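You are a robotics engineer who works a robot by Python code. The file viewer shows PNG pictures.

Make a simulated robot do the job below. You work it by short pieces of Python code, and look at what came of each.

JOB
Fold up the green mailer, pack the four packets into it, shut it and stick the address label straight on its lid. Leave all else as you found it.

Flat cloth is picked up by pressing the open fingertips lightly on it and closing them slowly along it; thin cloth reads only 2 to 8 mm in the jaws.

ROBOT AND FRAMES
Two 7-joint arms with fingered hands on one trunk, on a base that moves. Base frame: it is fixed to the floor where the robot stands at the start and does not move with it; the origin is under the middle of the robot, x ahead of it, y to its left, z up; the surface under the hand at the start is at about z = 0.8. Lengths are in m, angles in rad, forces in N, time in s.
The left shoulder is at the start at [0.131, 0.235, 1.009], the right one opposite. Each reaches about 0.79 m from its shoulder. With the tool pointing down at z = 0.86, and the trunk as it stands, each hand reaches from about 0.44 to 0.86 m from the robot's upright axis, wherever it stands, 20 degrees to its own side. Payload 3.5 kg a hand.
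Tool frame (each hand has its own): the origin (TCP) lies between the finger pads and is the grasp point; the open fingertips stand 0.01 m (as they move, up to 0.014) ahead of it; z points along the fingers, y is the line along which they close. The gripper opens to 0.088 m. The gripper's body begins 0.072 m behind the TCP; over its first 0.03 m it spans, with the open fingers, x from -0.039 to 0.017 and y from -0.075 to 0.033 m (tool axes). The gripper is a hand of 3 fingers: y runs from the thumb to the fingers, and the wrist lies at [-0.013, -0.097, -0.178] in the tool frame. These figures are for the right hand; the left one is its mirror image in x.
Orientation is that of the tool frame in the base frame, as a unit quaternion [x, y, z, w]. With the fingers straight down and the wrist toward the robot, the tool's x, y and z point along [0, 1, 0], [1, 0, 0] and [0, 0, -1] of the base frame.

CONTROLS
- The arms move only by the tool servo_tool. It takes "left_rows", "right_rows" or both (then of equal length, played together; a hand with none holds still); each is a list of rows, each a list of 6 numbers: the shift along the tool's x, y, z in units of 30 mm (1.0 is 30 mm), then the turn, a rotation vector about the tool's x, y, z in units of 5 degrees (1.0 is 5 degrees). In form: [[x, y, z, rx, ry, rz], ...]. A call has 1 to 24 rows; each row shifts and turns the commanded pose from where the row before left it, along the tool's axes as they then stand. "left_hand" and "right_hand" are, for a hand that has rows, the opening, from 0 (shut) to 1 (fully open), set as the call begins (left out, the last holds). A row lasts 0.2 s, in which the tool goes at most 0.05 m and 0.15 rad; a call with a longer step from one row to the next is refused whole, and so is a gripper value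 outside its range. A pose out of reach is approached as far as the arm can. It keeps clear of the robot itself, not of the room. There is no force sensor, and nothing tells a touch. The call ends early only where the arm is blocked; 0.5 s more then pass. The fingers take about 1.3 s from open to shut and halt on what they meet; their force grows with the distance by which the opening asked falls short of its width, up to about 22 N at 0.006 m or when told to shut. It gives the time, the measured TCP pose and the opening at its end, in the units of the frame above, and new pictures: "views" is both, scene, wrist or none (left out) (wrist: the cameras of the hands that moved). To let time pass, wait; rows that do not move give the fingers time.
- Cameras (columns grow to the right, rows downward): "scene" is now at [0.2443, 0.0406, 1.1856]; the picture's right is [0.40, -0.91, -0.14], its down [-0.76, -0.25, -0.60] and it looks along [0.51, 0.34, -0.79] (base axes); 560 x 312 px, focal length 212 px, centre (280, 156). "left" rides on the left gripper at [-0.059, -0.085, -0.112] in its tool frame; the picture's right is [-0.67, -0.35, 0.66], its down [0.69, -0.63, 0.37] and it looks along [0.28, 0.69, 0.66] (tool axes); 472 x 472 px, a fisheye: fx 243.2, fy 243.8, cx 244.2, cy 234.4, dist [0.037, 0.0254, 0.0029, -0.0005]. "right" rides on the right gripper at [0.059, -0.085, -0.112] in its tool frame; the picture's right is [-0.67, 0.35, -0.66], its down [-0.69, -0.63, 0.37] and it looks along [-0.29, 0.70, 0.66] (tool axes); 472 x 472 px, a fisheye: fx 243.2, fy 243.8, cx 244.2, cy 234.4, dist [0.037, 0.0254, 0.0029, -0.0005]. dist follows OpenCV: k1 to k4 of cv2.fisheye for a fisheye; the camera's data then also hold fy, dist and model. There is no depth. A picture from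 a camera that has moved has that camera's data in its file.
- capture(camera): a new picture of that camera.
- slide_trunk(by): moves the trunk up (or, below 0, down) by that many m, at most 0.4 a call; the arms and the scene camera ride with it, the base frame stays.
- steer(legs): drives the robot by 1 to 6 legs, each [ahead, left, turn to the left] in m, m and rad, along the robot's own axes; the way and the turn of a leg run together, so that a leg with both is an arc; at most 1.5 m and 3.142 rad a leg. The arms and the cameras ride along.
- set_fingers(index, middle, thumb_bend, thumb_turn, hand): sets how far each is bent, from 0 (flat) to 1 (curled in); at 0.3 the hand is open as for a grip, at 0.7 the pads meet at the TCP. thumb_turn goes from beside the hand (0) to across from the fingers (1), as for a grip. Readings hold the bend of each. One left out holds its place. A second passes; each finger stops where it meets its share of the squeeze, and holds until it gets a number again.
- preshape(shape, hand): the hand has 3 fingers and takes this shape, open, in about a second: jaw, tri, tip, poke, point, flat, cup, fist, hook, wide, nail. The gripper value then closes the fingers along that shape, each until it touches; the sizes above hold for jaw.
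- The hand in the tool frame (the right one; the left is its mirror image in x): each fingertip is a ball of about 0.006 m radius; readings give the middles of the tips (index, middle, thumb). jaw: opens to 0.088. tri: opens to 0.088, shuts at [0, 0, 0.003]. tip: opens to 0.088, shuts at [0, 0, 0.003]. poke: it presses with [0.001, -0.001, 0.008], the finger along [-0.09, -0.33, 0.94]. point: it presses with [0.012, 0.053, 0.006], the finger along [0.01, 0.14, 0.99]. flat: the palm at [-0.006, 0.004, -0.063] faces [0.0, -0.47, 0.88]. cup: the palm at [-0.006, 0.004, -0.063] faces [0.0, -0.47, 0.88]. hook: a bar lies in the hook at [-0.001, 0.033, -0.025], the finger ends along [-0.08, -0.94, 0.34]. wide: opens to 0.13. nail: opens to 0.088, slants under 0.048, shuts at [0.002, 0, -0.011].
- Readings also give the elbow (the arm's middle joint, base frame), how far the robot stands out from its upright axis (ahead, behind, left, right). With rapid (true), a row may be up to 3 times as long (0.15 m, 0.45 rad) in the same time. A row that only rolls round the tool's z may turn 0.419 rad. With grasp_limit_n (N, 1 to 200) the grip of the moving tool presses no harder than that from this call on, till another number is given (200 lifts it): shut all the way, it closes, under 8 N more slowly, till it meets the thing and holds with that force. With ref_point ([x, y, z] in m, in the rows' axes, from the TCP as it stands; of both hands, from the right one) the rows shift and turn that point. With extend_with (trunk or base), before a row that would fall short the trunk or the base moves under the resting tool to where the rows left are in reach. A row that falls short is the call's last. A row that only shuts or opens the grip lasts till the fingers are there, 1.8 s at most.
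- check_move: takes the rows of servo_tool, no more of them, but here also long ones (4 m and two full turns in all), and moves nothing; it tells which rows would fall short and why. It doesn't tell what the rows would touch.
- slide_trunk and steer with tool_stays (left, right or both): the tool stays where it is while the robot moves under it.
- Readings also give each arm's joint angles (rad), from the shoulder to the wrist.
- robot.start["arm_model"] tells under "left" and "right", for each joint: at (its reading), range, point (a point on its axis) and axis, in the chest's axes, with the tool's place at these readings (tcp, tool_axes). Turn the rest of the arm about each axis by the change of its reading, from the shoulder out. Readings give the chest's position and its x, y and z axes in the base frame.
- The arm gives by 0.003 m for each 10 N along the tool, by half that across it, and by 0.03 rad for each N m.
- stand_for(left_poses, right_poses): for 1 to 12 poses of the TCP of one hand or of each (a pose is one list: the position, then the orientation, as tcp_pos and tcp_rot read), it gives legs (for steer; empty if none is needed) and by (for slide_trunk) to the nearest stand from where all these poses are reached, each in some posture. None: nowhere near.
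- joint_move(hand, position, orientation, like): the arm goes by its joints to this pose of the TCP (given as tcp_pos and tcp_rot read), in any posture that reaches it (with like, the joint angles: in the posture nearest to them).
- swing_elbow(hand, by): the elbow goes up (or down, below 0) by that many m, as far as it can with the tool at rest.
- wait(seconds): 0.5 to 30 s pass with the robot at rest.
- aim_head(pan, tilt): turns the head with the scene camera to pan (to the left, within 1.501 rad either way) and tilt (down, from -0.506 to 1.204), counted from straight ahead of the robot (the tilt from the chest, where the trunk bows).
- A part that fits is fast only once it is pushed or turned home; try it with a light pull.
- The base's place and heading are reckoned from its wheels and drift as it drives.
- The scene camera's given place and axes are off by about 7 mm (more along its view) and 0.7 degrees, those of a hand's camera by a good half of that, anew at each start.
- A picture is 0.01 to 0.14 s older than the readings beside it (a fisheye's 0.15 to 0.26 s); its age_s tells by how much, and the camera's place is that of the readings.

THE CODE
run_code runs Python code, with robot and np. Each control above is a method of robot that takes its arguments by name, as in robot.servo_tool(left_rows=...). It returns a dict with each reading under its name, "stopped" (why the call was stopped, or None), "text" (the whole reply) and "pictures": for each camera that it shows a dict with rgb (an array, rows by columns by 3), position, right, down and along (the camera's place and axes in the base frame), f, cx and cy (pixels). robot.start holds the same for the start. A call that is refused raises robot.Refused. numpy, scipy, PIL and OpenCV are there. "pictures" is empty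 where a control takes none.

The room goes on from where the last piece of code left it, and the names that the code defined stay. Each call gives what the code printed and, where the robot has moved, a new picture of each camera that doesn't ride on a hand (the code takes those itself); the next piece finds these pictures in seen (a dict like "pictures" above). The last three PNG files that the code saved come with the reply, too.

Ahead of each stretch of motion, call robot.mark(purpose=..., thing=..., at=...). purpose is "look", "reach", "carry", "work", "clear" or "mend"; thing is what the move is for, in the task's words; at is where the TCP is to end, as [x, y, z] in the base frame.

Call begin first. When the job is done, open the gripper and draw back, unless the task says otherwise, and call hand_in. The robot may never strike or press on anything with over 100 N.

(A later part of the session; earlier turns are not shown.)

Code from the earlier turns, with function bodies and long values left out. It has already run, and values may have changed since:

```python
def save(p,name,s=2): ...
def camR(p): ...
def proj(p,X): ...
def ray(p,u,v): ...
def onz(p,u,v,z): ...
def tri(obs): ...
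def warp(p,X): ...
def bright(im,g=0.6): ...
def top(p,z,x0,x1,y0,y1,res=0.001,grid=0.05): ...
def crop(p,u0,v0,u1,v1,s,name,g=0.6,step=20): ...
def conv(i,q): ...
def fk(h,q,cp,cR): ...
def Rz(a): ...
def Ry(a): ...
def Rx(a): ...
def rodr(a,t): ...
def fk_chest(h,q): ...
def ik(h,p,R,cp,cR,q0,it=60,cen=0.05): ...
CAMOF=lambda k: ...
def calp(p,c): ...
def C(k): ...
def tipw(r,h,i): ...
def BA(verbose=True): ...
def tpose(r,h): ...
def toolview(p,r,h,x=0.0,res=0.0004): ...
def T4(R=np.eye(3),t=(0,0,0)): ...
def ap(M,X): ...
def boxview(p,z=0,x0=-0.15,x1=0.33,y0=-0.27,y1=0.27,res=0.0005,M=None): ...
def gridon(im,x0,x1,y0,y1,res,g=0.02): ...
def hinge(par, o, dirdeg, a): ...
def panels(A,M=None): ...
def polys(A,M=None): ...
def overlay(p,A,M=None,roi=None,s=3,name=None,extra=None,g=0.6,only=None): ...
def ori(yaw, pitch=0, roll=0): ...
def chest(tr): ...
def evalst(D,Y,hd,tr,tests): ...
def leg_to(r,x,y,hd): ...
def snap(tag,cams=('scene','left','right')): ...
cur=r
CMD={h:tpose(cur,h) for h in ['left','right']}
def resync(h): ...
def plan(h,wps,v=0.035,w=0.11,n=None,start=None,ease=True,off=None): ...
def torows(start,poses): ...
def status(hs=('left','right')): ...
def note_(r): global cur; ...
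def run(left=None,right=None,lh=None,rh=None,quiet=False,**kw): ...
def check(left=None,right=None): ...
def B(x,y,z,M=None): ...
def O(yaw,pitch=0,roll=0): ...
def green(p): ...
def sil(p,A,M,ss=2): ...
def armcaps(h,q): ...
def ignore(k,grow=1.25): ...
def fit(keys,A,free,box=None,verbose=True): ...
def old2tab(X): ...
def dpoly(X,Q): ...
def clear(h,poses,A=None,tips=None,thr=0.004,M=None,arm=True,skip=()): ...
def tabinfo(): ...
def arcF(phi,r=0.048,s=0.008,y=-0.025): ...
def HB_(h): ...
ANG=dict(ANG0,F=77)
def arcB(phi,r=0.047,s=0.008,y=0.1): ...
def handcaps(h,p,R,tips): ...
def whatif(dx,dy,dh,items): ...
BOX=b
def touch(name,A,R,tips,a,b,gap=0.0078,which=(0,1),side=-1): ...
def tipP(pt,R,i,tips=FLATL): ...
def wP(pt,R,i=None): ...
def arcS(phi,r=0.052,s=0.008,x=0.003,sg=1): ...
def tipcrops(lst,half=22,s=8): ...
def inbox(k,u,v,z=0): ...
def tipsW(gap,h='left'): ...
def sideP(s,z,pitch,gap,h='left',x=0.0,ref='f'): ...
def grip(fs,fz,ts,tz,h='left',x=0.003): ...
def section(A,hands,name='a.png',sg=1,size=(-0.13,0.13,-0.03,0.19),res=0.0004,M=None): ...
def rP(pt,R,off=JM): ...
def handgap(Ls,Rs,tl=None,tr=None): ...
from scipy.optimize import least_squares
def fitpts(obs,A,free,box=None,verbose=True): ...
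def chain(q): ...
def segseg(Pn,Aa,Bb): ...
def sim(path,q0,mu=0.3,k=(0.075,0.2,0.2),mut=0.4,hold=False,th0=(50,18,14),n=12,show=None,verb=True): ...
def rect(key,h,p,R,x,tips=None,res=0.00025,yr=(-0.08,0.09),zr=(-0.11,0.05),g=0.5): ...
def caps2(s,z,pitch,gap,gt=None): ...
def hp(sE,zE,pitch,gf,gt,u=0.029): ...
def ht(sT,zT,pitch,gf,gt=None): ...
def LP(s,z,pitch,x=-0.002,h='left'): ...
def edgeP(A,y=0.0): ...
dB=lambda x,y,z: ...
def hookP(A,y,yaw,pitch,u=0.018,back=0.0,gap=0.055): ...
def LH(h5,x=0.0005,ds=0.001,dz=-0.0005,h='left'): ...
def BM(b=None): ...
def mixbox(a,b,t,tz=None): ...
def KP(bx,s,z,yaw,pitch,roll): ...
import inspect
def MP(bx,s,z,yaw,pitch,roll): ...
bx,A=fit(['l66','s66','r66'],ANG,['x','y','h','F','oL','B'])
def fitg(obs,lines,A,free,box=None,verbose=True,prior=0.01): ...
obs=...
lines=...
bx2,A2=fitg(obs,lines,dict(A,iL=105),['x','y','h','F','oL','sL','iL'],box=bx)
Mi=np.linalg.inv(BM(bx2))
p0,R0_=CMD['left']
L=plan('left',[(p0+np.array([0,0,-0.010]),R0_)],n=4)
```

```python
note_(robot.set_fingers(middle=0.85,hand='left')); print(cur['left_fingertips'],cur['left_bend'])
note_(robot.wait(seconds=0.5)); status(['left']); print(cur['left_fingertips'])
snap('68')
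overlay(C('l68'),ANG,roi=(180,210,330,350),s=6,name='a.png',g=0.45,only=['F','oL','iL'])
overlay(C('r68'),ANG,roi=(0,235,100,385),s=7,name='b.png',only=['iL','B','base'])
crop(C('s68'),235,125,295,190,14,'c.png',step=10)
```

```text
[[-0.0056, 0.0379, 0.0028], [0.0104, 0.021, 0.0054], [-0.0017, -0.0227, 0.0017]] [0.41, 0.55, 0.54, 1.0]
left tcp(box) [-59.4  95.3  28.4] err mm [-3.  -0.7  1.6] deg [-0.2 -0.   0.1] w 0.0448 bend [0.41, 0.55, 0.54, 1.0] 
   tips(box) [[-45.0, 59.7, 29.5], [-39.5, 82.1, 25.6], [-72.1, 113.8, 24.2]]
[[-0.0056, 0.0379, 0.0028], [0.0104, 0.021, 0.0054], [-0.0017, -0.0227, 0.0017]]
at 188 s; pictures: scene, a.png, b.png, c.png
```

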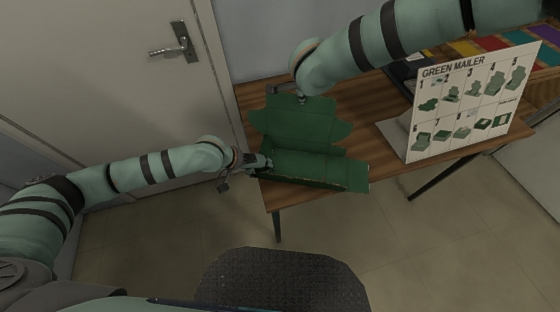

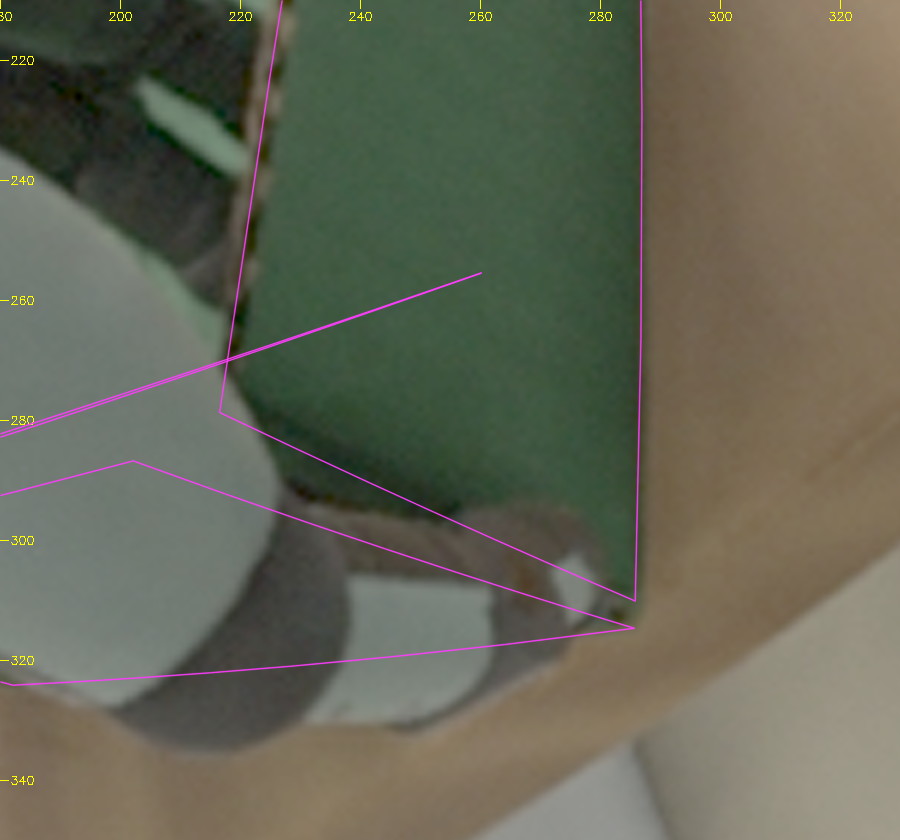

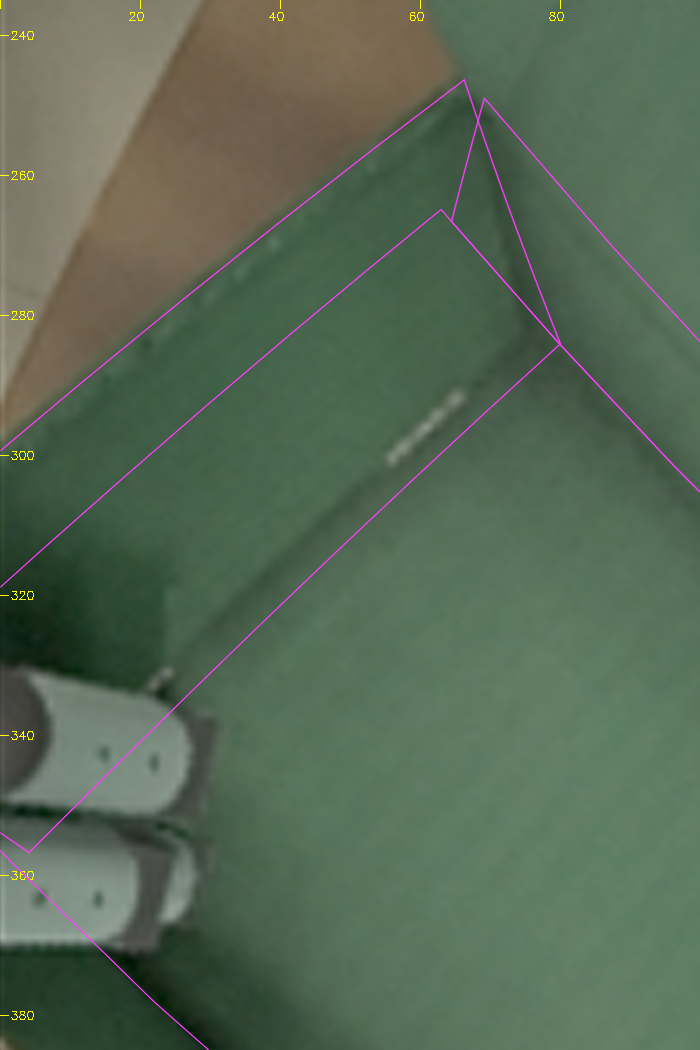

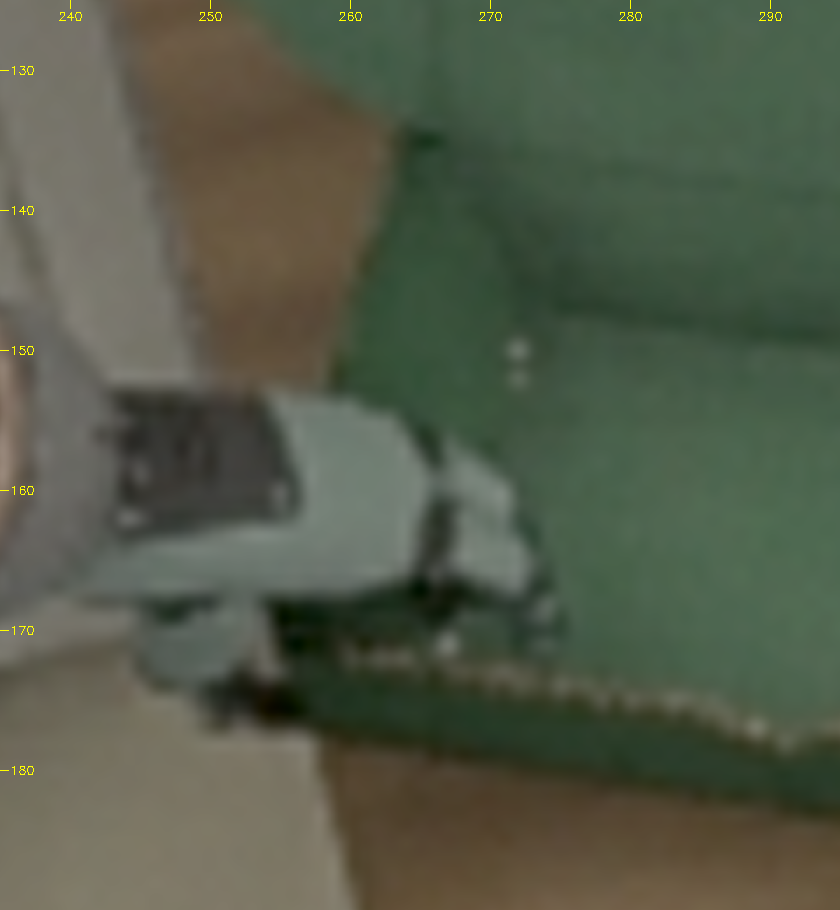

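```python
Mi=np.linalg.inv(BM()); offT=np.array(cur['left_fingertips'][2]); p0,R0_=CMD['left']
cT=ap(Mi,p0+R0_@offT); mT=ap(Mi,tipw(cur,'left',2)); print(cT,mT)
d0=cT-mT; d0[2]=-0.0005
hd=Mi[:3,:3]@R0_[:,1]; yaw0=np.degrees(np.arctan2(hd[1],hd[0])); print(yaw0)
def TP(bx,by,z,yaw,pitch,roll=0): return (B(*(np.array([bx,by,z])+d0)),O(yaw,pitch,roll))
L=plan('left',[TP(-0.0685,0.1172,0.0235,-65,6,1.5),TP(-0.064,0.1187,0.0235,-72,6,1),TP(-0.053,0.1187,0.0235,-88,6,0)],v=0.01,w=0.09,off=offT)
for l in L: print([ ((ap(Mi,l[0]+l[1]@np.array(t))-d0)*1000).round(1) for t in cur['left_fingertips']])
A2=dict(ANG,iL=150)
clear('left',L,A2,thr=0.006)
```

```text
[-0.0691271   0.11450324  0.02266254] [-0.07213761  0.11376716  0.02421505]
-59.7101648417822
[array([-45.5,  60.3,  28.4]), array([-39.3,  82.5,  24.6]), array([-71. , 115.2,  23.3])]
[array([-46.6,  60.8,  28.6]), array([-39. ,  82.6,  24.7]), array([-68.6, 117.2,  23.5])]
[array([-48.1,  60.3,  28.7]), array([-38.9,  81.5,  24.6]), array([-65.7, 118.2,  23.5])]
[array([-49.8,  59.9,  28.7]), array([-39. ,  80.3,  24.6]), array([-62.9, 119. ,  23.5])]
[array([-51.4,  59.4,  28.7]), array([-39.1,  78.9,  24.5]), array([-59.9, 119.3,  23.5])]
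[array([-53. ,  58.9,  28.7]), array([-39.2,  77.3,  24.4]), array([-56.8, 119.3,  23.5])]
[array([-54.2,  58.4,  28.7]), array([-39.3,  76. ,  24.4]), array([-54.3, 118.9,  23.5])]
[array([-54.8,  58.2,  28.7]), array([-39.4,  75.3,  24.4]), array([-53. , 118.7,  23.5])]
left n 8 joint margin 0.69 ikerr 0.0000 {'F/tbase': (np.float64(1.7), 0), 'F/tip2': (np.float64(1.1), 0), 'eFL/tbase': (np.float64(2.1), 0), 'eFL/tip2': (np.float64(1.1), 0), 'oL/tbase': (np.float64(2.8), 0), 'oL/tip2': (np.float64(-0.8), 0), 'sL/tbase': (np.float64(3.6), 3), 'iL/tbase': (np.float64(3.6), 3), 'iL/tip1': (np.float64(-2.4), 1)}
at 188 s; pictures: none, as the robot has not moved
```

```python
robot.mark(purpose='work',thing='left inner wall of the mailer',at=[float(x) for x in L[-1][0]])
run(left=L+[L[-1]]); print(cur['left_fingertips'])
snap('69')
bx,A=fit(['l69','s69','r69'],ANG,['x','y','h','F','B'])
Mi=np.linalg.inv(BM(bx)); print([(ap(Mi,tipw(cur,'left',i))*1000).round(1) for i in range(3)])
overlay(C('l69'),A,BM(bx),roi=(100,150,350,400),s=4,name='a.png',g=0.45,only=['F','oL','iL','sL'])
overlay(C('r69'),A,BM(bx),roi=(0,235,100,385),s=7,name='b.png',only=['iL','B','base'])
crop(C('s69'),235,125,295,190,14,'c.png',step=10)
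```

```text
left tcp(box) [-50.4  96.8  27.6] err mm [-2.9 -0.3  0.5] deg [-0.2 -0.2  0.4] w 0.0439 bend [0.41, 0.61, 0.55, 0.97] 
   tips(box) [[-52.3, 58.8, 29.6], [-38.7, 83.7, 23.2], [-57.4, 117.0, 22.3]]
[[-0.0035, 0.0379, 0.0021], [0.0111, 0.0131, 0.0059], [-0.0062, -0.0209, 0.003]]
{'x': 0.3177, 'y': 0.4388, 'h': -17.0, 'F': 82.4, 'B': 92.2} sens [ 7.27  5.54 12.3   3.66 15.24]
[array([-62.7,  54.5,  29.6]), array([-50.1,  79.8,  23.2]), array([-70.1, 112.4,  22.3])]
at 190 s; pictures: scene, a.png, b.png, c.png
```

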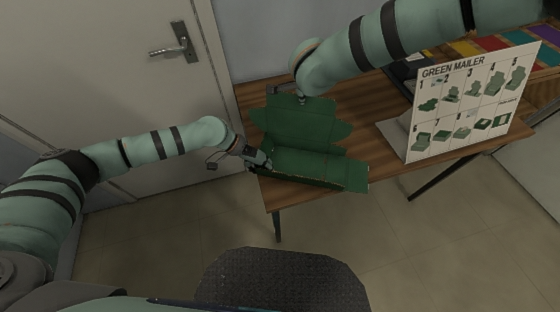

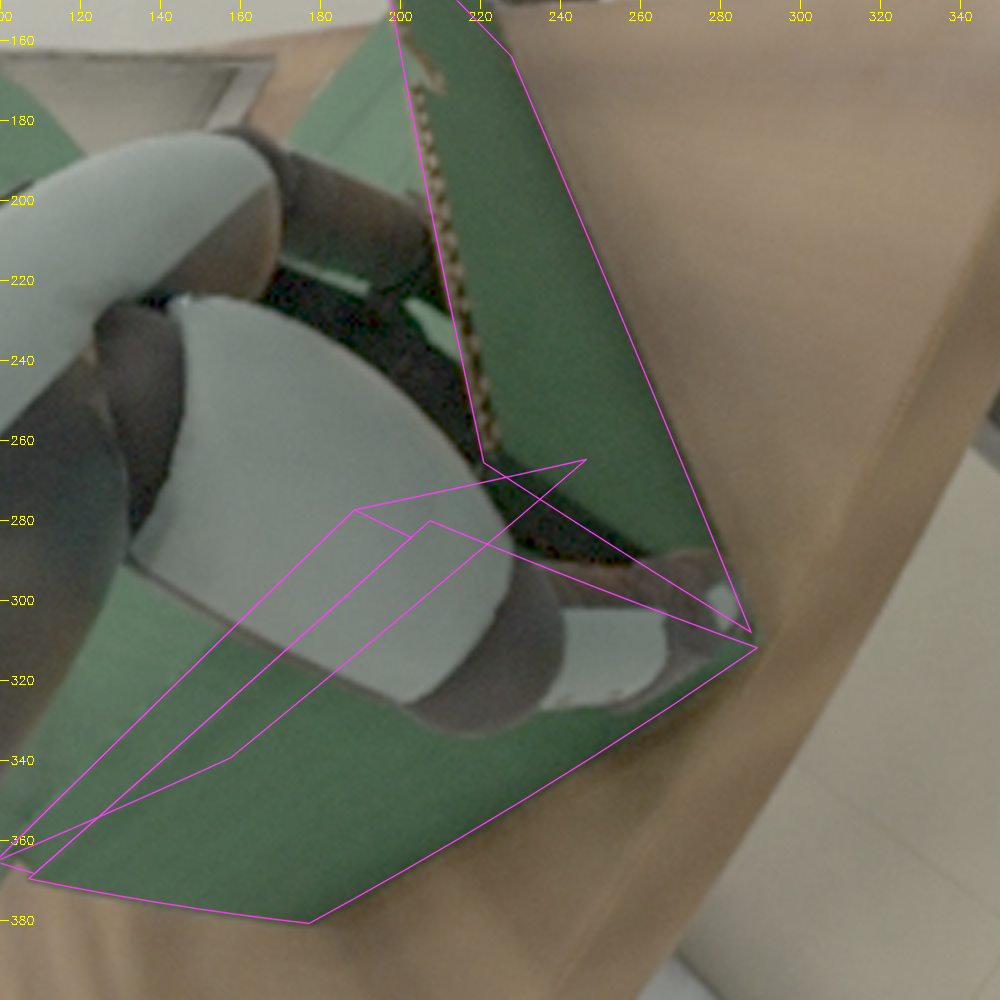

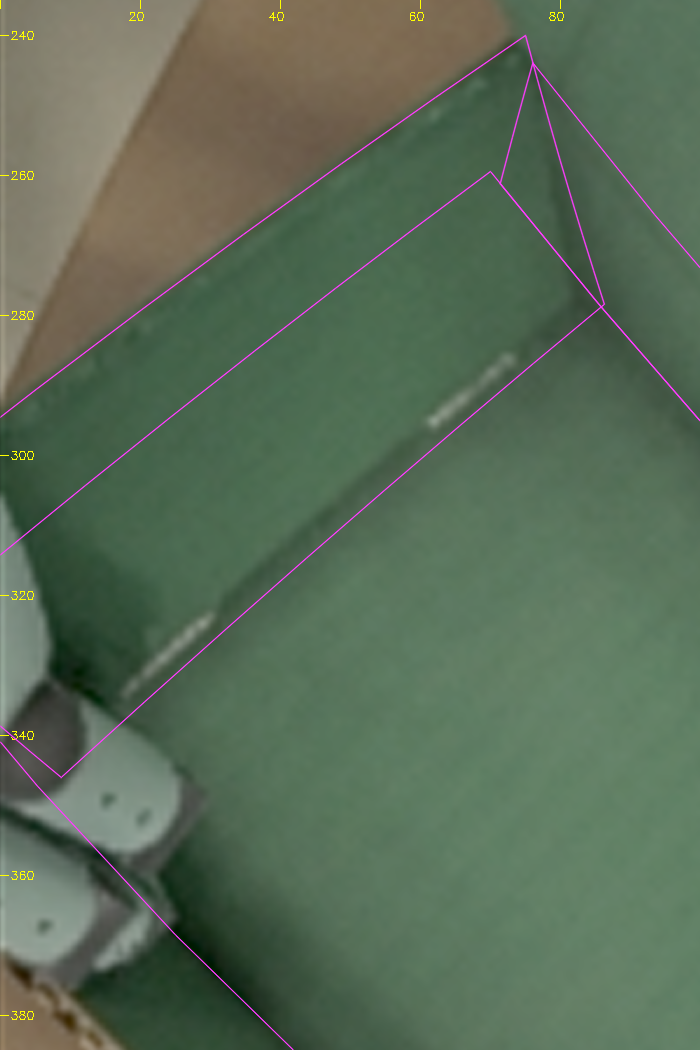

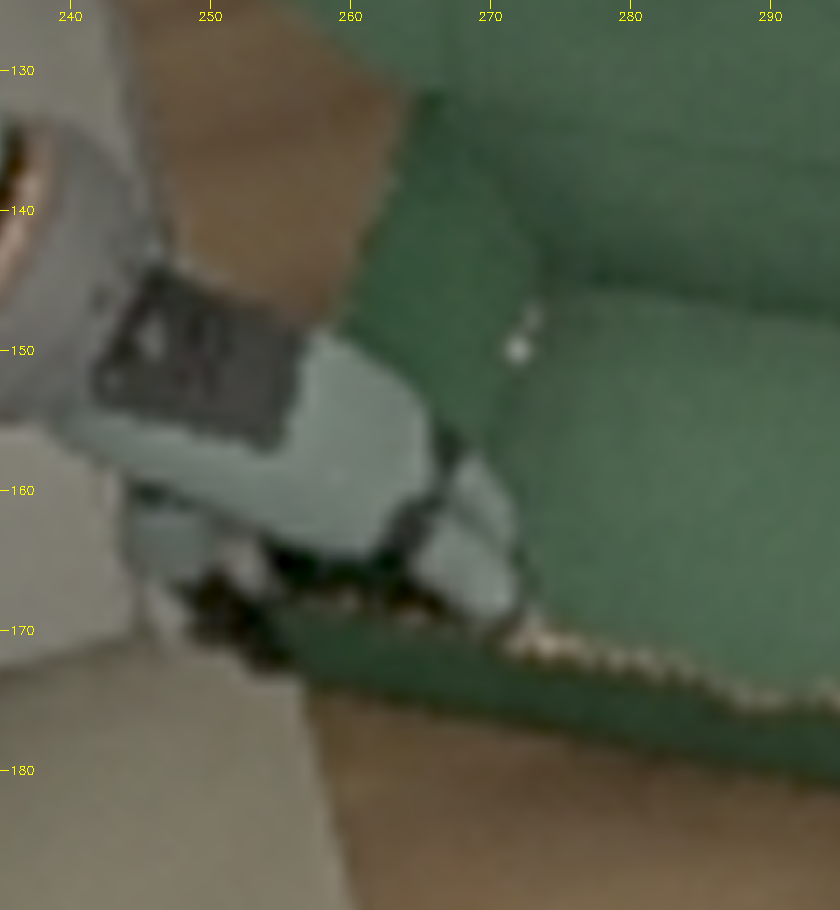

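```python
BOX.update(x=bx['x'],y=bx['y'],h=bx['h']); ANG.update(B=92,iL=148,sL=7,oL=90)
p=C('l69'); pt,Rt=tpose(cur,'left')
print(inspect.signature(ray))
def toolray(u,v):
    r=ray(p,u,v); 
    o,d=(r if isinstance(r,tuple) else (np.array(p['position']),r))
    return Rt.T@(o-pt),Rt.T@d
def sph(uv1,uv2,x):
    o,d1=toolray(*uv1); _,d2=toolray(*uv2); d1/=np.linalg.norm(d1); d2/=np.linalg.norm(d2); d=(d1+d2); d/=np.linalg.norm(d); t=(x-o[0])/d[0]
    return ((o+t*d)*1000).round(1), round(1000*t*np.sin(np.arccos(d1@d2)/2),1)
for nm,a,b in [('t1',(165,227),(135,290)),('t2',(190,238),(152,300)),('t3',(208,254),(170,309)),('t4',(222,273),(186,317)),('mcp',(231,290),(215,333)),('pp',(245,290),(243,327)),('ip',(262,290),(260,325)),('tip',(277,287),(280,312))]:
    print(nm,[sph(a,b,x) for x in (-0.003,-0.006,-0.009)])
print(cur['left_fingertips'])
crop(p,100,150,350,400,4,'a.png')
```

```text
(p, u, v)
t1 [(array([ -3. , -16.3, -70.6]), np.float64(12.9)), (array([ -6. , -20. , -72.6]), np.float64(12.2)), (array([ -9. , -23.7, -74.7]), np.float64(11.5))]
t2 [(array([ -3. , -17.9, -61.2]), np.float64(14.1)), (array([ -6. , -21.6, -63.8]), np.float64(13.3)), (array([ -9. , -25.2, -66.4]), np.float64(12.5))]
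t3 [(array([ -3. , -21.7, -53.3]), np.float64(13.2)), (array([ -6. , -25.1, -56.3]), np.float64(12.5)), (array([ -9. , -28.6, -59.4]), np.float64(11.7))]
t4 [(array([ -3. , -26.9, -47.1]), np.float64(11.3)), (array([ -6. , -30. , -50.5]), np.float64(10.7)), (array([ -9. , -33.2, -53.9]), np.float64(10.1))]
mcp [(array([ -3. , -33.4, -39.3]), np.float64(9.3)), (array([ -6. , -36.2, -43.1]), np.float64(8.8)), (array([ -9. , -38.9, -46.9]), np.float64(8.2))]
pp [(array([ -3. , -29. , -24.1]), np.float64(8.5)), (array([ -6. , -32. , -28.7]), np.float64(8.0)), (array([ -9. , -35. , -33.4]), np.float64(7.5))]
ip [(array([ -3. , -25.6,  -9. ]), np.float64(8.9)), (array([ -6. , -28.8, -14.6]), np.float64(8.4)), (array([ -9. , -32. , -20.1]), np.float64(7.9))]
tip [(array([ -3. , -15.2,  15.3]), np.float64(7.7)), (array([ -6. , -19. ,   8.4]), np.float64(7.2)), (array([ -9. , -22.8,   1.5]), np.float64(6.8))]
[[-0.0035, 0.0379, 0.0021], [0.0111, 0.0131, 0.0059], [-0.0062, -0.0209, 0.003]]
at 190 s; pictures: a.png
```

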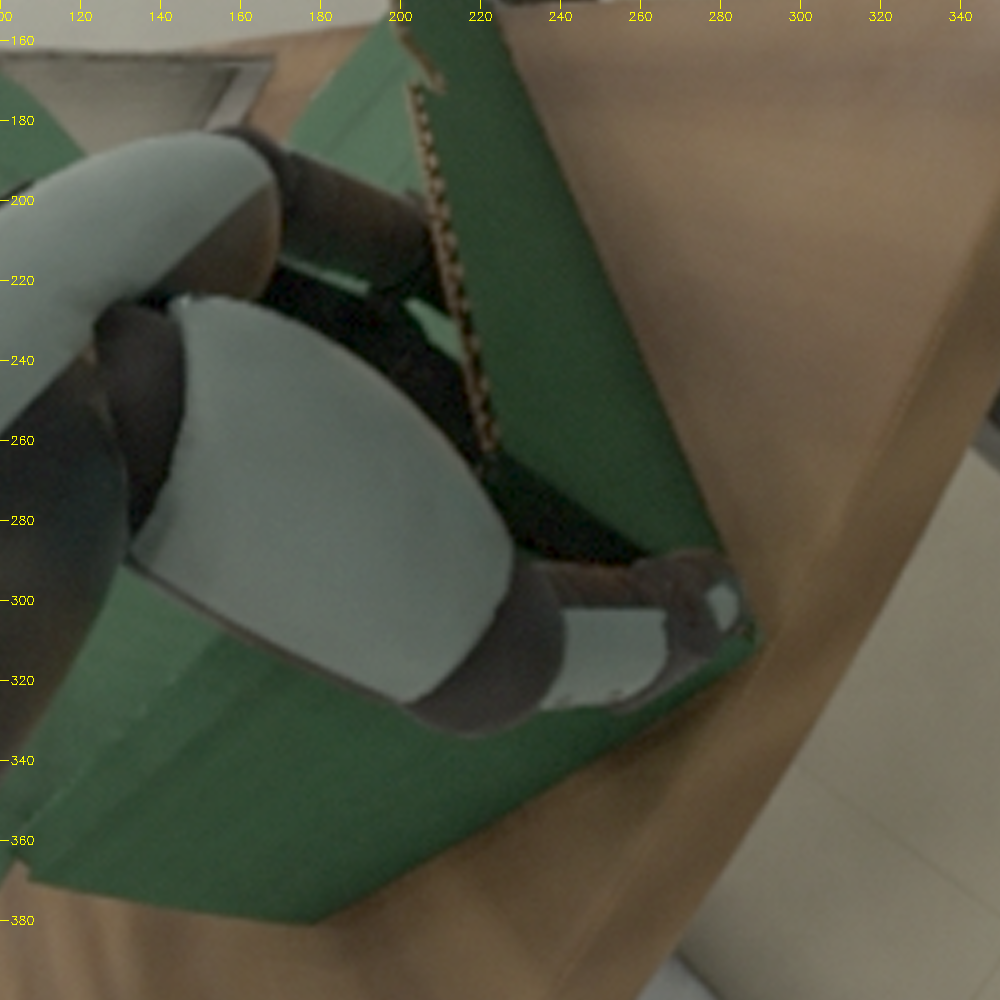

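```python
crop(C('l69'),50,280,190,400,8,'a.png',step=10,g=0.45)
overlay(C('l69'),ANG,roi=(50,280,190,400),s=8,name='b.png',g=0.45,only=['oL','sL','B','eBL'])
```

```text
at 190 s; pictures: a.png, b.png
```

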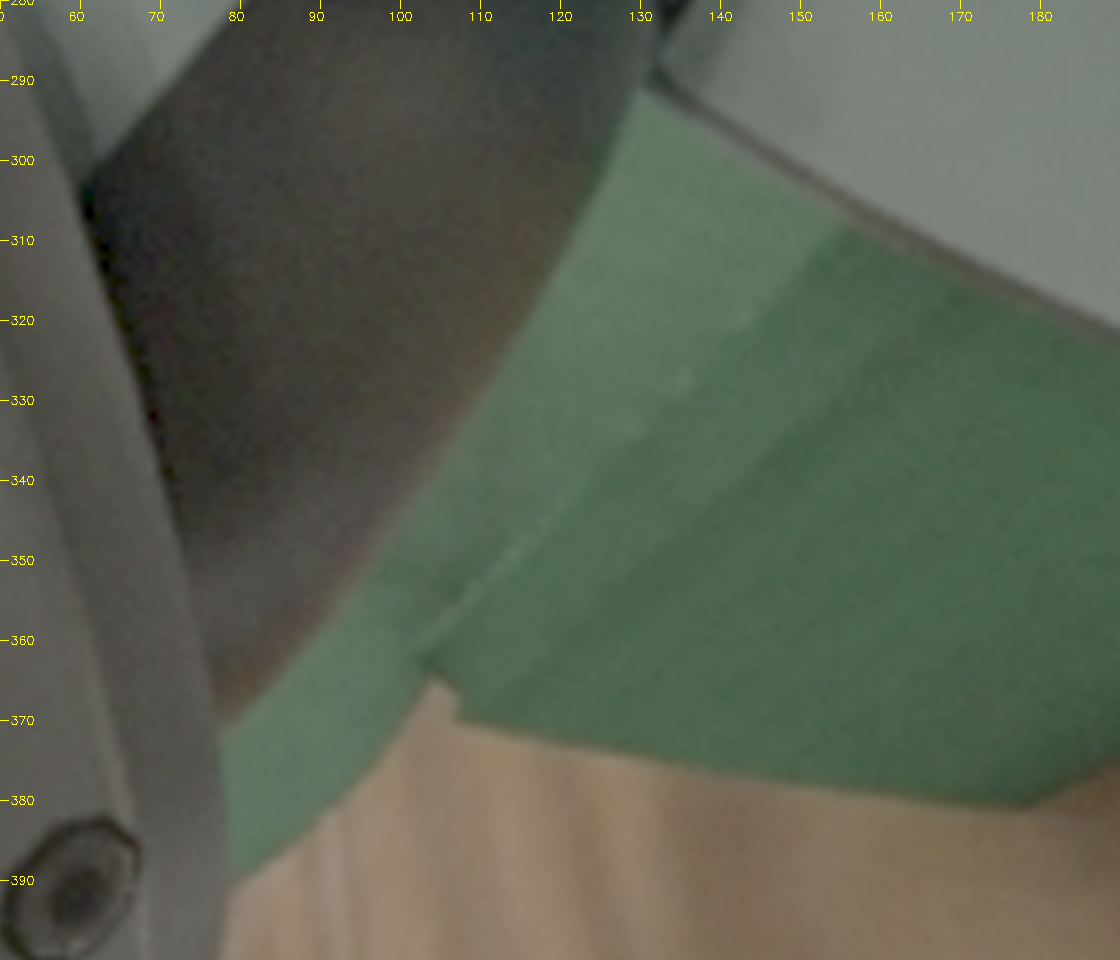

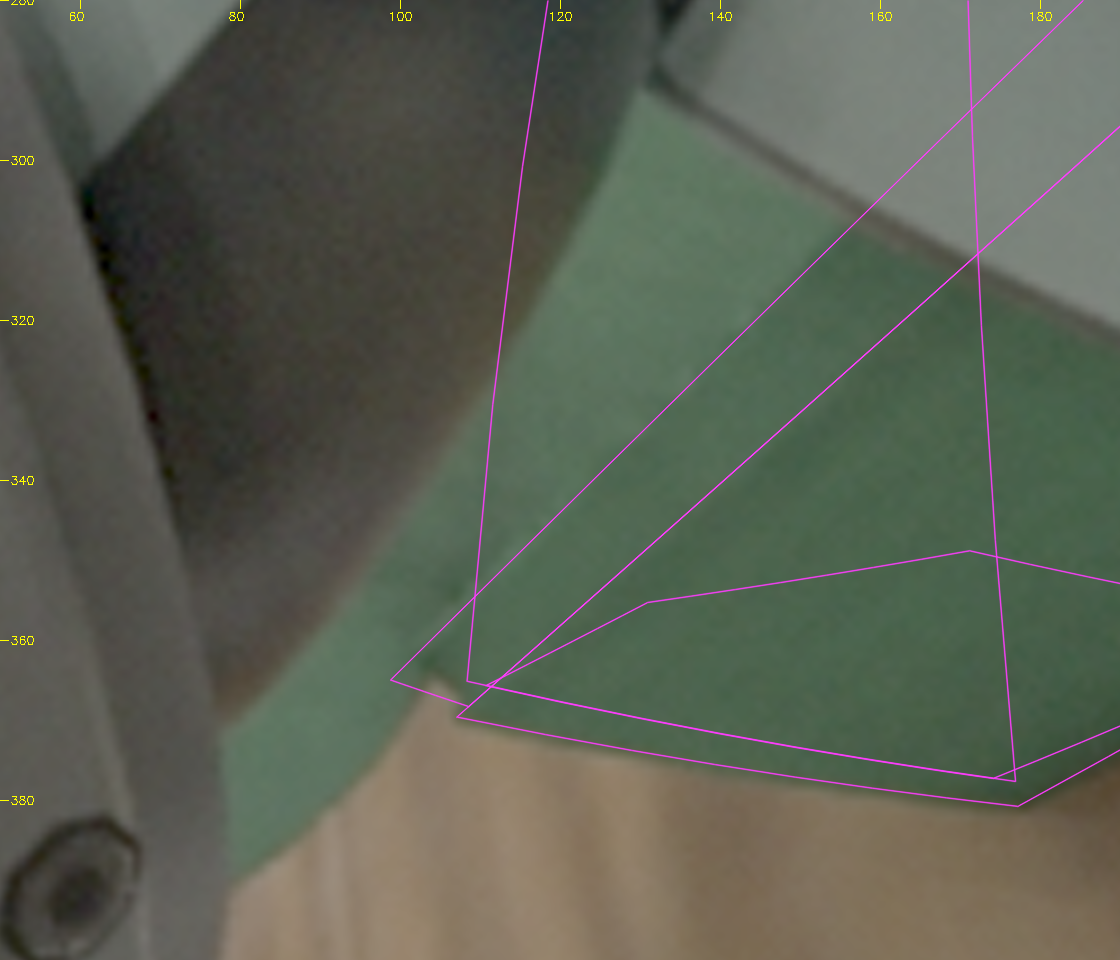

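```python
Mi=np.linalg.inv(BM()); offT=np.array([-0.004,-0.021,0.003]); p0,R0_=CMD['left']; c=p0+R0_@offT
hd=Mi[:3,:3]@R0_[:,1]; yaw0=np.degrees(np.arctan2(hd[1],hd[0])); print(yaw0)
L=plan('left',[(c+dB(-0.001,0,-0.002),O(yaw0+4,7,-9))],n=3,off=offT)
clear('left',L,ANG,thr=0.006)
robot.mark(purpose='work',thing='left inner wall of the mailer',at=[float(x) for x in L[-1][0]])
run(left=L); print(cur['left_fingertips'])
note_(robot.set_fingers(middle=0.95,hand='left')); print(cur['left_fingertips'],cur['left_bend'])
note_(robot.wait(seconds=0.5)); status(['left']); print(cur['left_fingertips'])
snap('70')
bx,A=fit(['l70','s70','r70'],ANG,['x','y','h','F','B'])
Mi=np.linalg.inv(BM(bx)); print([(ap(Mi,tipw(cur,'left',i))*1000).round(1) for i in range(3)])
overlay(C('l70'),A,BM(bx),roi=(60,150,350,420),s=3.5,name='a.png',g=0.45,only=['F','oL','sL'])
overlay(C('r70'),A,BM(bx),roi=(0,235,100,385),s=7,name='b.png',only=['iL','B','base'])
crop(C('s70'),235,125,295,190,14,'c.png',step=10)
```

```text
-85.78339324718996
left n 3 joint margin 0.76 ikerr 0.0000 {'F/f0': (np.float64(5.4), 0), 'F/tbase': (np.float64(3.6), 0), 'F/tip0': (np.float64(3.4), 0), 'F/tip2': (np.float64(-2.0), 1), 'eFL/tbase': (np.float64(2.4), 0), 'eFL/tip2': (np.float64(-2.0), 1), 'oL/tbase': (np.float64(-1.0), 0), 'oL/tip2': (np.float64(-3.4), 0), 'sL/tbase': (np.float64(-0.5), 1), 'iL/tbase': (np.float64(-0.2), 0), 'iL/tip1': (np.float64(-3.2), 2)}
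left tcp(box) [-60.8  95.   26.2] err mm [-2.6  1.4  1.5] deg [-0.  -0.1 -0. ] w 0.0442 bend [0.41, 0.61, 0.55, 0.98] 
   tips(box) [[-59.4, 55.9, 28.3], [-48.7, 82.8, 20.3], [-69.2, 114.4, 22.3]]
[[-0.0044, 0.0387, 0.0033], [0.0111, 0.0131, 0.0059], [-0.0049, -0.0209, 0.0022]]
[[-0.0044, 0.0387, 0.0033], [0.0079, 0.0099, 0.0049], [-0.0041, -0.0219, 0.0021]] [0.41, 0.64, 0.55, 0.98]
left tcp(box) [-61.5  93.5  25. ] err mm [-3.3 -0.1  0.3] deg [ 0.1 -0.2 -0.2] w 0.0445 bend [0.41, 0.65, 0.55, 0.98] 
   tips(box) [[-60.2, 54.5, 27.0], [-52.9, 84.2, 20.2], [-69.3, 114.1, 21.0]]
[[-0.0044, 0.0387, 0.0033], [0.0079, 0.0099, 0.0049], [-0.0041, -0.0219, 0.0021]]
{'x': 0.3198, 'y': 0.4395, 'h': -17.5, 'F': 82.3, 'B': 92.6} sens [ 7.34  4.93 12.15  3.68 15.36]
[array([-62.4,  52.6,  27. ]), array([-55.4,  82.4,  20.2]), array([-72.1, 112.2,  21. ])]
at 193 s; pictures: scene, a.png, b.png, c.png
```

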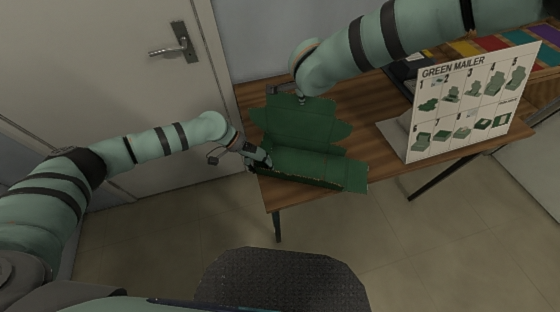

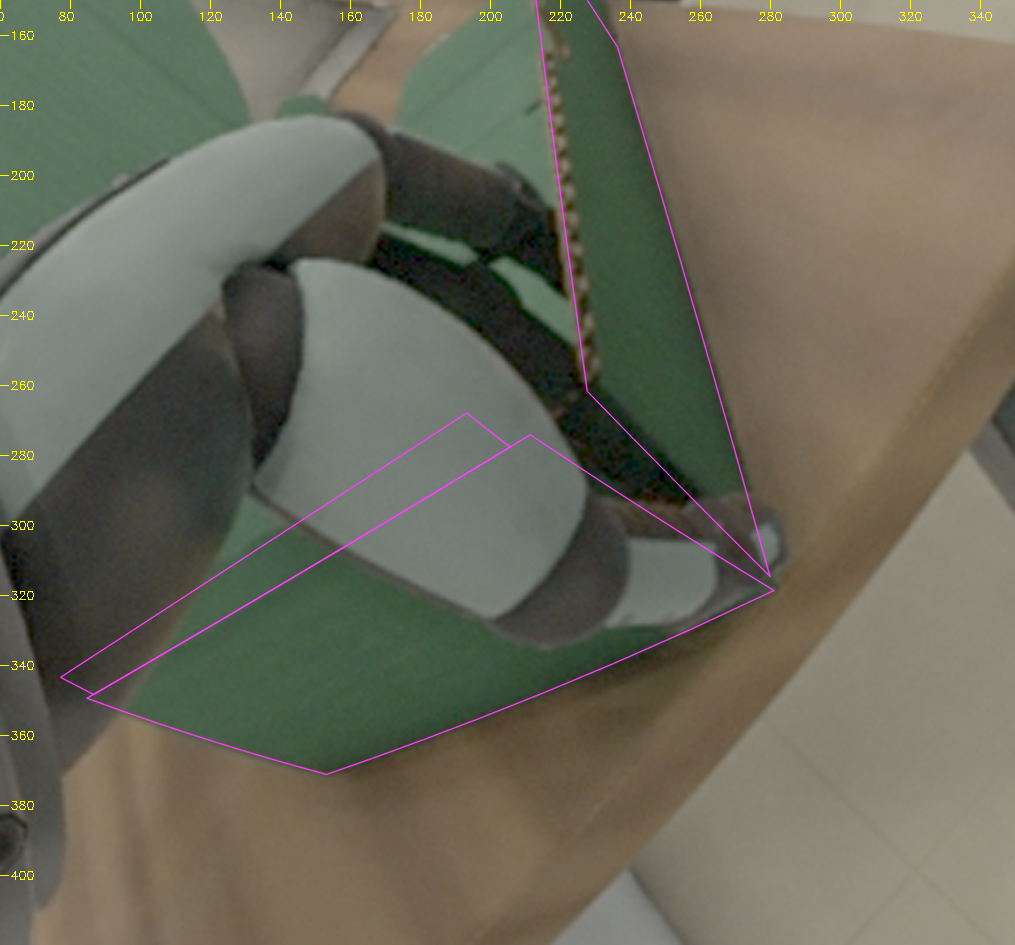

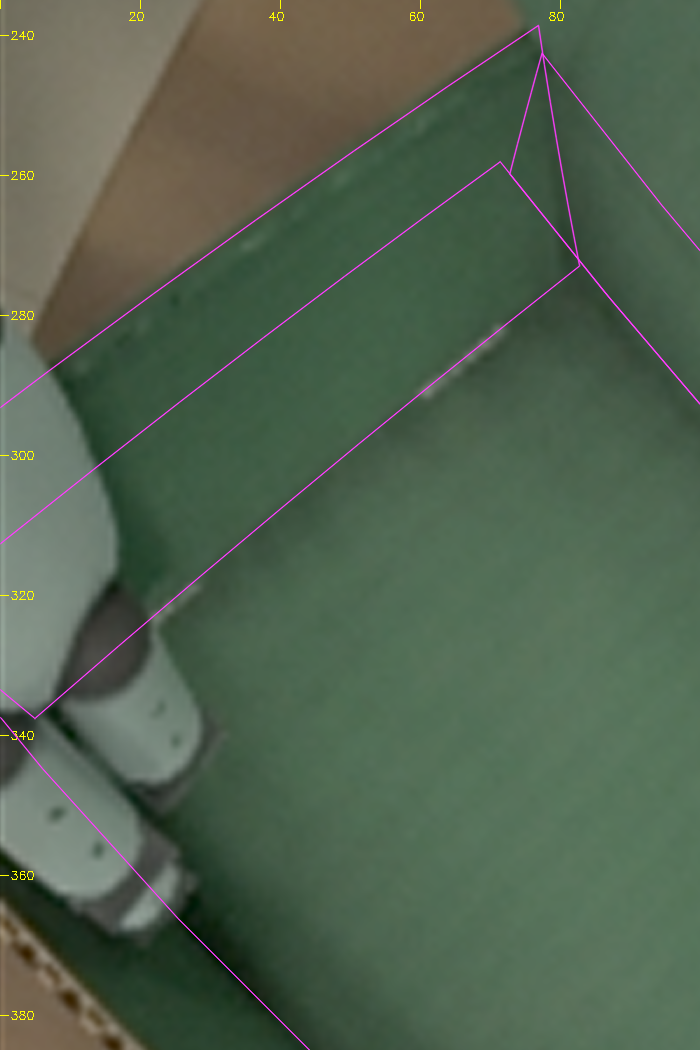

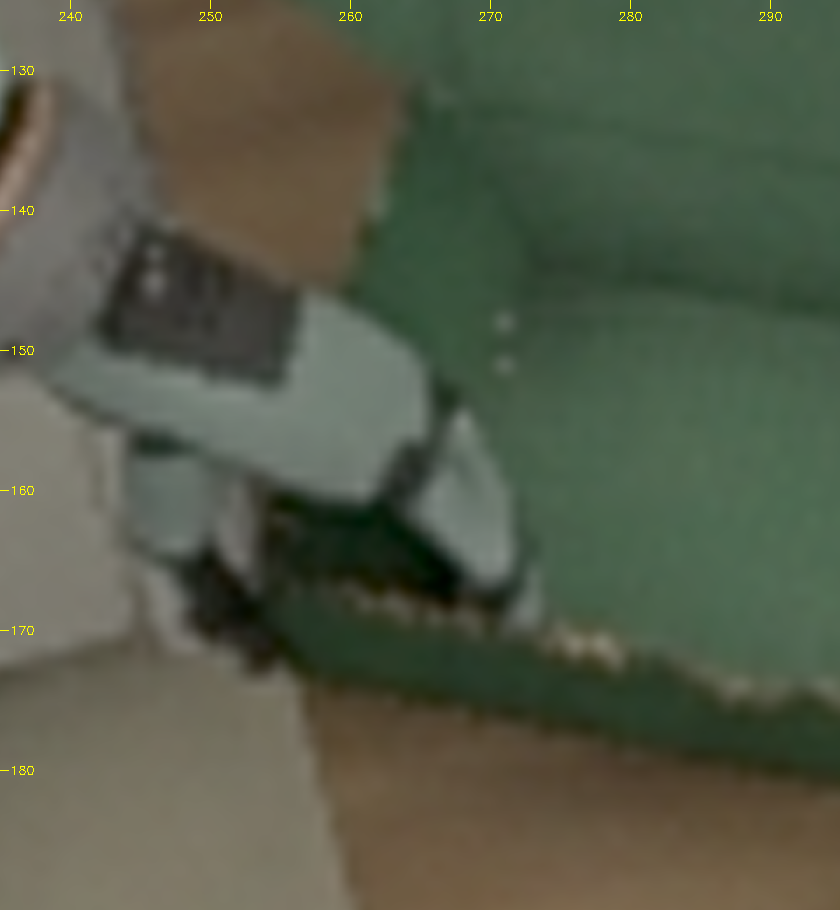

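```python
import linecache,re
ks=sorted([k for k in linecache.cache if re.match(r'code\d+$',k)],key=lambda k:int(k[4:]))
print(len(ks))
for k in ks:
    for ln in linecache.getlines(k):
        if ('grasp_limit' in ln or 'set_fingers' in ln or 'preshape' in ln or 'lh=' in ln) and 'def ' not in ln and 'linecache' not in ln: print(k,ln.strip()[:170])
print(cur['text'][-1500:])
```

```text
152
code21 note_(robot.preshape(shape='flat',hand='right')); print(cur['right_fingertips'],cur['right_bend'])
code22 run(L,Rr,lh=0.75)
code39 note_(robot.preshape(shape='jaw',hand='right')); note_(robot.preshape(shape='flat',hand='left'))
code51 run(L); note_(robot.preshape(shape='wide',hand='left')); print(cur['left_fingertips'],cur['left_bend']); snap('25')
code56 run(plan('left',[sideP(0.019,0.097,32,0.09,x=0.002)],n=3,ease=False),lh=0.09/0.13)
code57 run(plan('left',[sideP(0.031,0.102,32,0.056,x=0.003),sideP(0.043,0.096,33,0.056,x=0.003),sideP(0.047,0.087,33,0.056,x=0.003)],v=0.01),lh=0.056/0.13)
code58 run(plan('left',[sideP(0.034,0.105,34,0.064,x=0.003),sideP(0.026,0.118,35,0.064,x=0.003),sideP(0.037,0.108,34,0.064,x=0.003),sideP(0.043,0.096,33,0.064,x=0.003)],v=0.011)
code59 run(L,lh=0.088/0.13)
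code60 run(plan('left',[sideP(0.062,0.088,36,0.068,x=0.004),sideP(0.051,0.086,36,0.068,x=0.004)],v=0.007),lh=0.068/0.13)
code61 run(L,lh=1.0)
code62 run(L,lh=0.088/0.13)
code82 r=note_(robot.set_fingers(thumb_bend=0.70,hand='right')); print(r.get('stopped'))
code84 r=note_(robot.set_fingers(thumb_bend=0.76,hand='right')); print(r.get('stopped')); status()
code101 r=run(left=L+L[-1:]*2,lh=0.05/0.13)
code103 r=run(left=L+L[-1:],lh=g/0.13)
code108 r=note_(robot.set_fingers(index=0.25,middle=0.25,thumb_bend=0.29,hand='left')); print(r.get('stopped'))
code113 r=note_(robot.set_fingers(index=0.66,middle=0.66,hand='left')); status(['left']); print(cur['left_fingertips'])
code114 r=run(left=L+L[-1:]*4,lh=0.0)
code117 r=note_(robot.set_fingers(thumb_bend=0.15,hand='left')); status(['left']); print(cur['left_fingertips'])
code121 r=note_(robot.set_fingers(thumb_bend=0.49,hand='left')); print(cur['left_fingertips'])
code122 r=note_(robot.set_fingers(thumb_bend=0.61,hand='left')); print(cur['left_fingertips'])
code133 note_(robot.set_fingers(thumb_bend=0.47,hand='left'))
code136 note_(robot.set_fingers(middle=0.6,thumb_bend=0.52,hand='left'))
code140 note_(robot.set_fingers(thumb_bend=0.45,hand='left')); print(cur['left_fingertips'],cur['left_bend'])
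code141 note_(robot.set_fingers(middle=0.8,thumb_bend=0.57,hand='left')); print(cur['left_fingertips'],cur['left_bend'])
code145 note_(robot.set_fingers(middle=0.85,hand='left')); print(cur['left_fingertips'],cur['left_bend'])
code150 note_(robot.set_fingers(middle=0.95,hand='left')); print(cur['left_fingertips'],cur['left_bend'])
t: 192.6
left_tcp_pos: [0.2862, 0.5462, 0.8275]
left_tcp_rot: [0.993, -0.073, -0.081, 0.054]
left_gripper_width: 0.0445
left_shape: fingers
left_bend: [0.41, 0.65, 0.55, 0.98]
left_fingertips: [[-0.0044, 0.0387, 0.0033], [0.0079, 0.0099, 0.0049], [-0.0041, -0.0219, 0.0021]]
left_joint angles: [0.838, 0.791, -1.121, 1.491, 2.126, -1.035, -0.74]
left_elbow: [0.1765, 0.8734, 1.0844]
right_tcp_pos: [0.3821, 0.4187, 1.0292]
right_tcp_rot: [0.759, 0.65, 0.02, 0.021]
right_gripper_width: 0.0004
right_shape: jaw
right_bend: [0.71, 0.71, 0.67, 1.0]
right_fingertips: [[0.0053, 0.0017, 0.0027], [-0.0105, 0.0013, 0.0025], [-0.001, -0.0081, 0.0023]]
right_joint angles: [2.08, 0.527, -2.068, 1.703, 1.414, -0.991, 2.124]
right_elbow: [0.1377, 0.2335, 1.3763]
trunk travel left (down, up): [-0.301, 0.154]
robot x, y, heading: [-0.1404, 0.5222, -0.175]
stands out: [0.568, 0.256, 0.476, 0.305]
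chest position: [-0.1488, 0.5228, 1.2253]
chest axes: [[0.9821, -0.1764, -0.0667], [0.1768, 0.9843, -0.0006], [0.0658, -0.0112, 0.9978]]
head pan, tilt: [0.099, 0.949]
at 193 s; pictures: none, as the robot has not moved
```

```python
BOX.update(x=0.3195,y=0.4393,h=-17.4); ANG.update(B=92.5,iL=150,sL=8,oL=90,F=82.4)
Mi=np.linalg.inv(BM()); offM=np.array([0.0085,0.0099,0.004]); p0,R0_=CMD['left']
c0=ap(Mi,p0+R0_@offM); m0=ap(Mi,tipw(cur,'left',1)); print(c0,m0)
hd=Mi[:3,:3]@R0_[:,1]; print(np.degrees(np.arctan2(hd[1],hd[0])))
dlt=np.array([0.003,0.0,-0.0005])
tipsO=[cur['left_fingertips'][0],[0.0085,0.0099,0.004],[0,-0.047,0.002]]
W=[MP(-0.054,0.033,0.035,-72,10,-6),MP(-0.052,0.033,0.052,-62,14,-3),MP(-0.050,0.026,0.073,-55,18,0),MP(-0.052,0.014,0.098,-51,22,0)]
L=plan('left',W,v=0.012,w=0.09,off=offM)
As=[dict(ANG,oL=o,iL=i) for o,i in zip(np.linspace(90,65,len(L)),np.linspace(148,85,len(L)))]
clear('left',L,As,tips=tipsO,thr=0.005)
for l in L: print([ ((ap(Mi,l[0]+l[1]@np.array(t))-dlt)*1000).round(0) for t in tipsO])
print(handgap(L,[CMD['right']]*len(L),tipsO,cur['right_fingertips']))
```

```text
[-0.05100038  0.08313294  0.02066846] [-0.05504422  0.08281152  0.02016306]
-80.29961304140757
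left n 10 joint margin 0.52 ikerr 0.0000 {'F/tip0': (np.float64(4.3), 0), 'oL/tbase': (np.float64(0.6), 1), 'sL/tbase': (np.float64(0.1), 1), 'iL/tbase': (np.float64(0.1), 1), 'iL/tip1': (np.float64(-4.4), 3)}
[array([-61.,  52.,  30.]), array([-54.,  82.,  24.]), array([-73., 136.,  20.])]
[array([-59.,  49.,  36.]), array([-54.,  79.,  29.]), array([-77., 132.,  24.])]
[array([-57.,  47.,  43.]), array([-54.,  78.,  36.]), array([-81., 128.,  29.])]
[array([-54.,  47.,  51.]), array([-53.,  78.,  43.]), array([-84., 126.,  34.])]
[array([-50.,  48.,  60.]), array([-52.,  78.,  51.]), array([-86., 123.,  40.])]
[array([-47.,  51.,  71.]), array([-51.,  81.,  62.]), array([-87., 123.,  49.])]
[array([-45.,  56.,  84.]), array([-50.,  85.,  74.]), array([-88., 125.,  58.])]
[array([-45.,  61.,  96.]), array([-50.,  90.,  85.]), array([-90., 128.,  68.])]
[array([-45.,  66., 105.]), array([-51.,  95.,  94.]), array([-91., 132.,  75.])]
[array([-45.,  68., 109.]), array([-52.,  97.,  98.]), array([-92., 133.,  79.])]
hand gap (np.float64(0.144), 9, 'f0', 'tip2')
None
at 193 s; pictures: none, as the robot has not moved
```

```python
robot.mark(purpose='mend',thing='left inner wall of the mailer',at=[float(x) for x in L[-1][0]])
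note_(robot.set_fingers(thumb_bend=0.30,hand='left')); print(cur['left_fingertips'],cur['left_bend'])
status()
snap('71')
bx,A=fit(['l71','s71','r71'],ANG,['x','y','h','F','oL','B'])
Mi=np.linalg.inv(BM(bx)); print([(ap(Mi,tipw(cur,'left',i))*1000).round(1) for i in range(3)])
overlay(C('l71'),A,BM(bx),roi=(60,150,350,420),s=3.5,name='a.png',g=0.45,only=['F','oL','sL'])
overlay(C('r71'),A,BM(bx),roi=(0,235,100,385),s=7,name='b.png',only=['iL','B','base'],extra=[tipw(cur,'left',1)])
```

```text
[[-0.0044, 0.0387, 0.0033], [0.0093, 0.0114, 0.0071], [0.0003, -0.0492, 0.0018]] [0.41, 0.63, 0.32, 0.97]
left tcp(box) [-63.7  92.3  24.8] err mm [-3.3  0.1  0.1] deg [ 0.2 -0.2 -0.1] w 0.0715 bend [0.41, 0.63, 0.32, 0.97] 
   tips(box) [[-62.0, 53.3, 26.8], [-53.7, 81.5, 17.7], [-71.8, 140.2, 17.2]]
right tcp(box) [ 65.8  -0.7 226.6] err mm [-1.1 -1.   2.2] deg [ 0.2 -0.3  0.2] w 0.0004 bend [0.71, 0.71, 0.67, 1.0] 
   tips(box) [[66.9, 4.8, 224.0], [68.8, -10.9, 224.1], [58.1, -2.9, 223.8]]
{'x': 0.3191, 'y': 0.4409, 'h': -18.2, 'F': 82.5, 'oL': 90.2, 'B': 92.4} sens [ 7.49  4.89 12.68  3.88  3.08 15.22]
[array([-61.8,  51. ,  26.8]), array([-53.9,  79.3,  17.7]), array([-72.9, 137.8,  17.2])]
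at 194 s; pictures: scene, a.png, b.png
```

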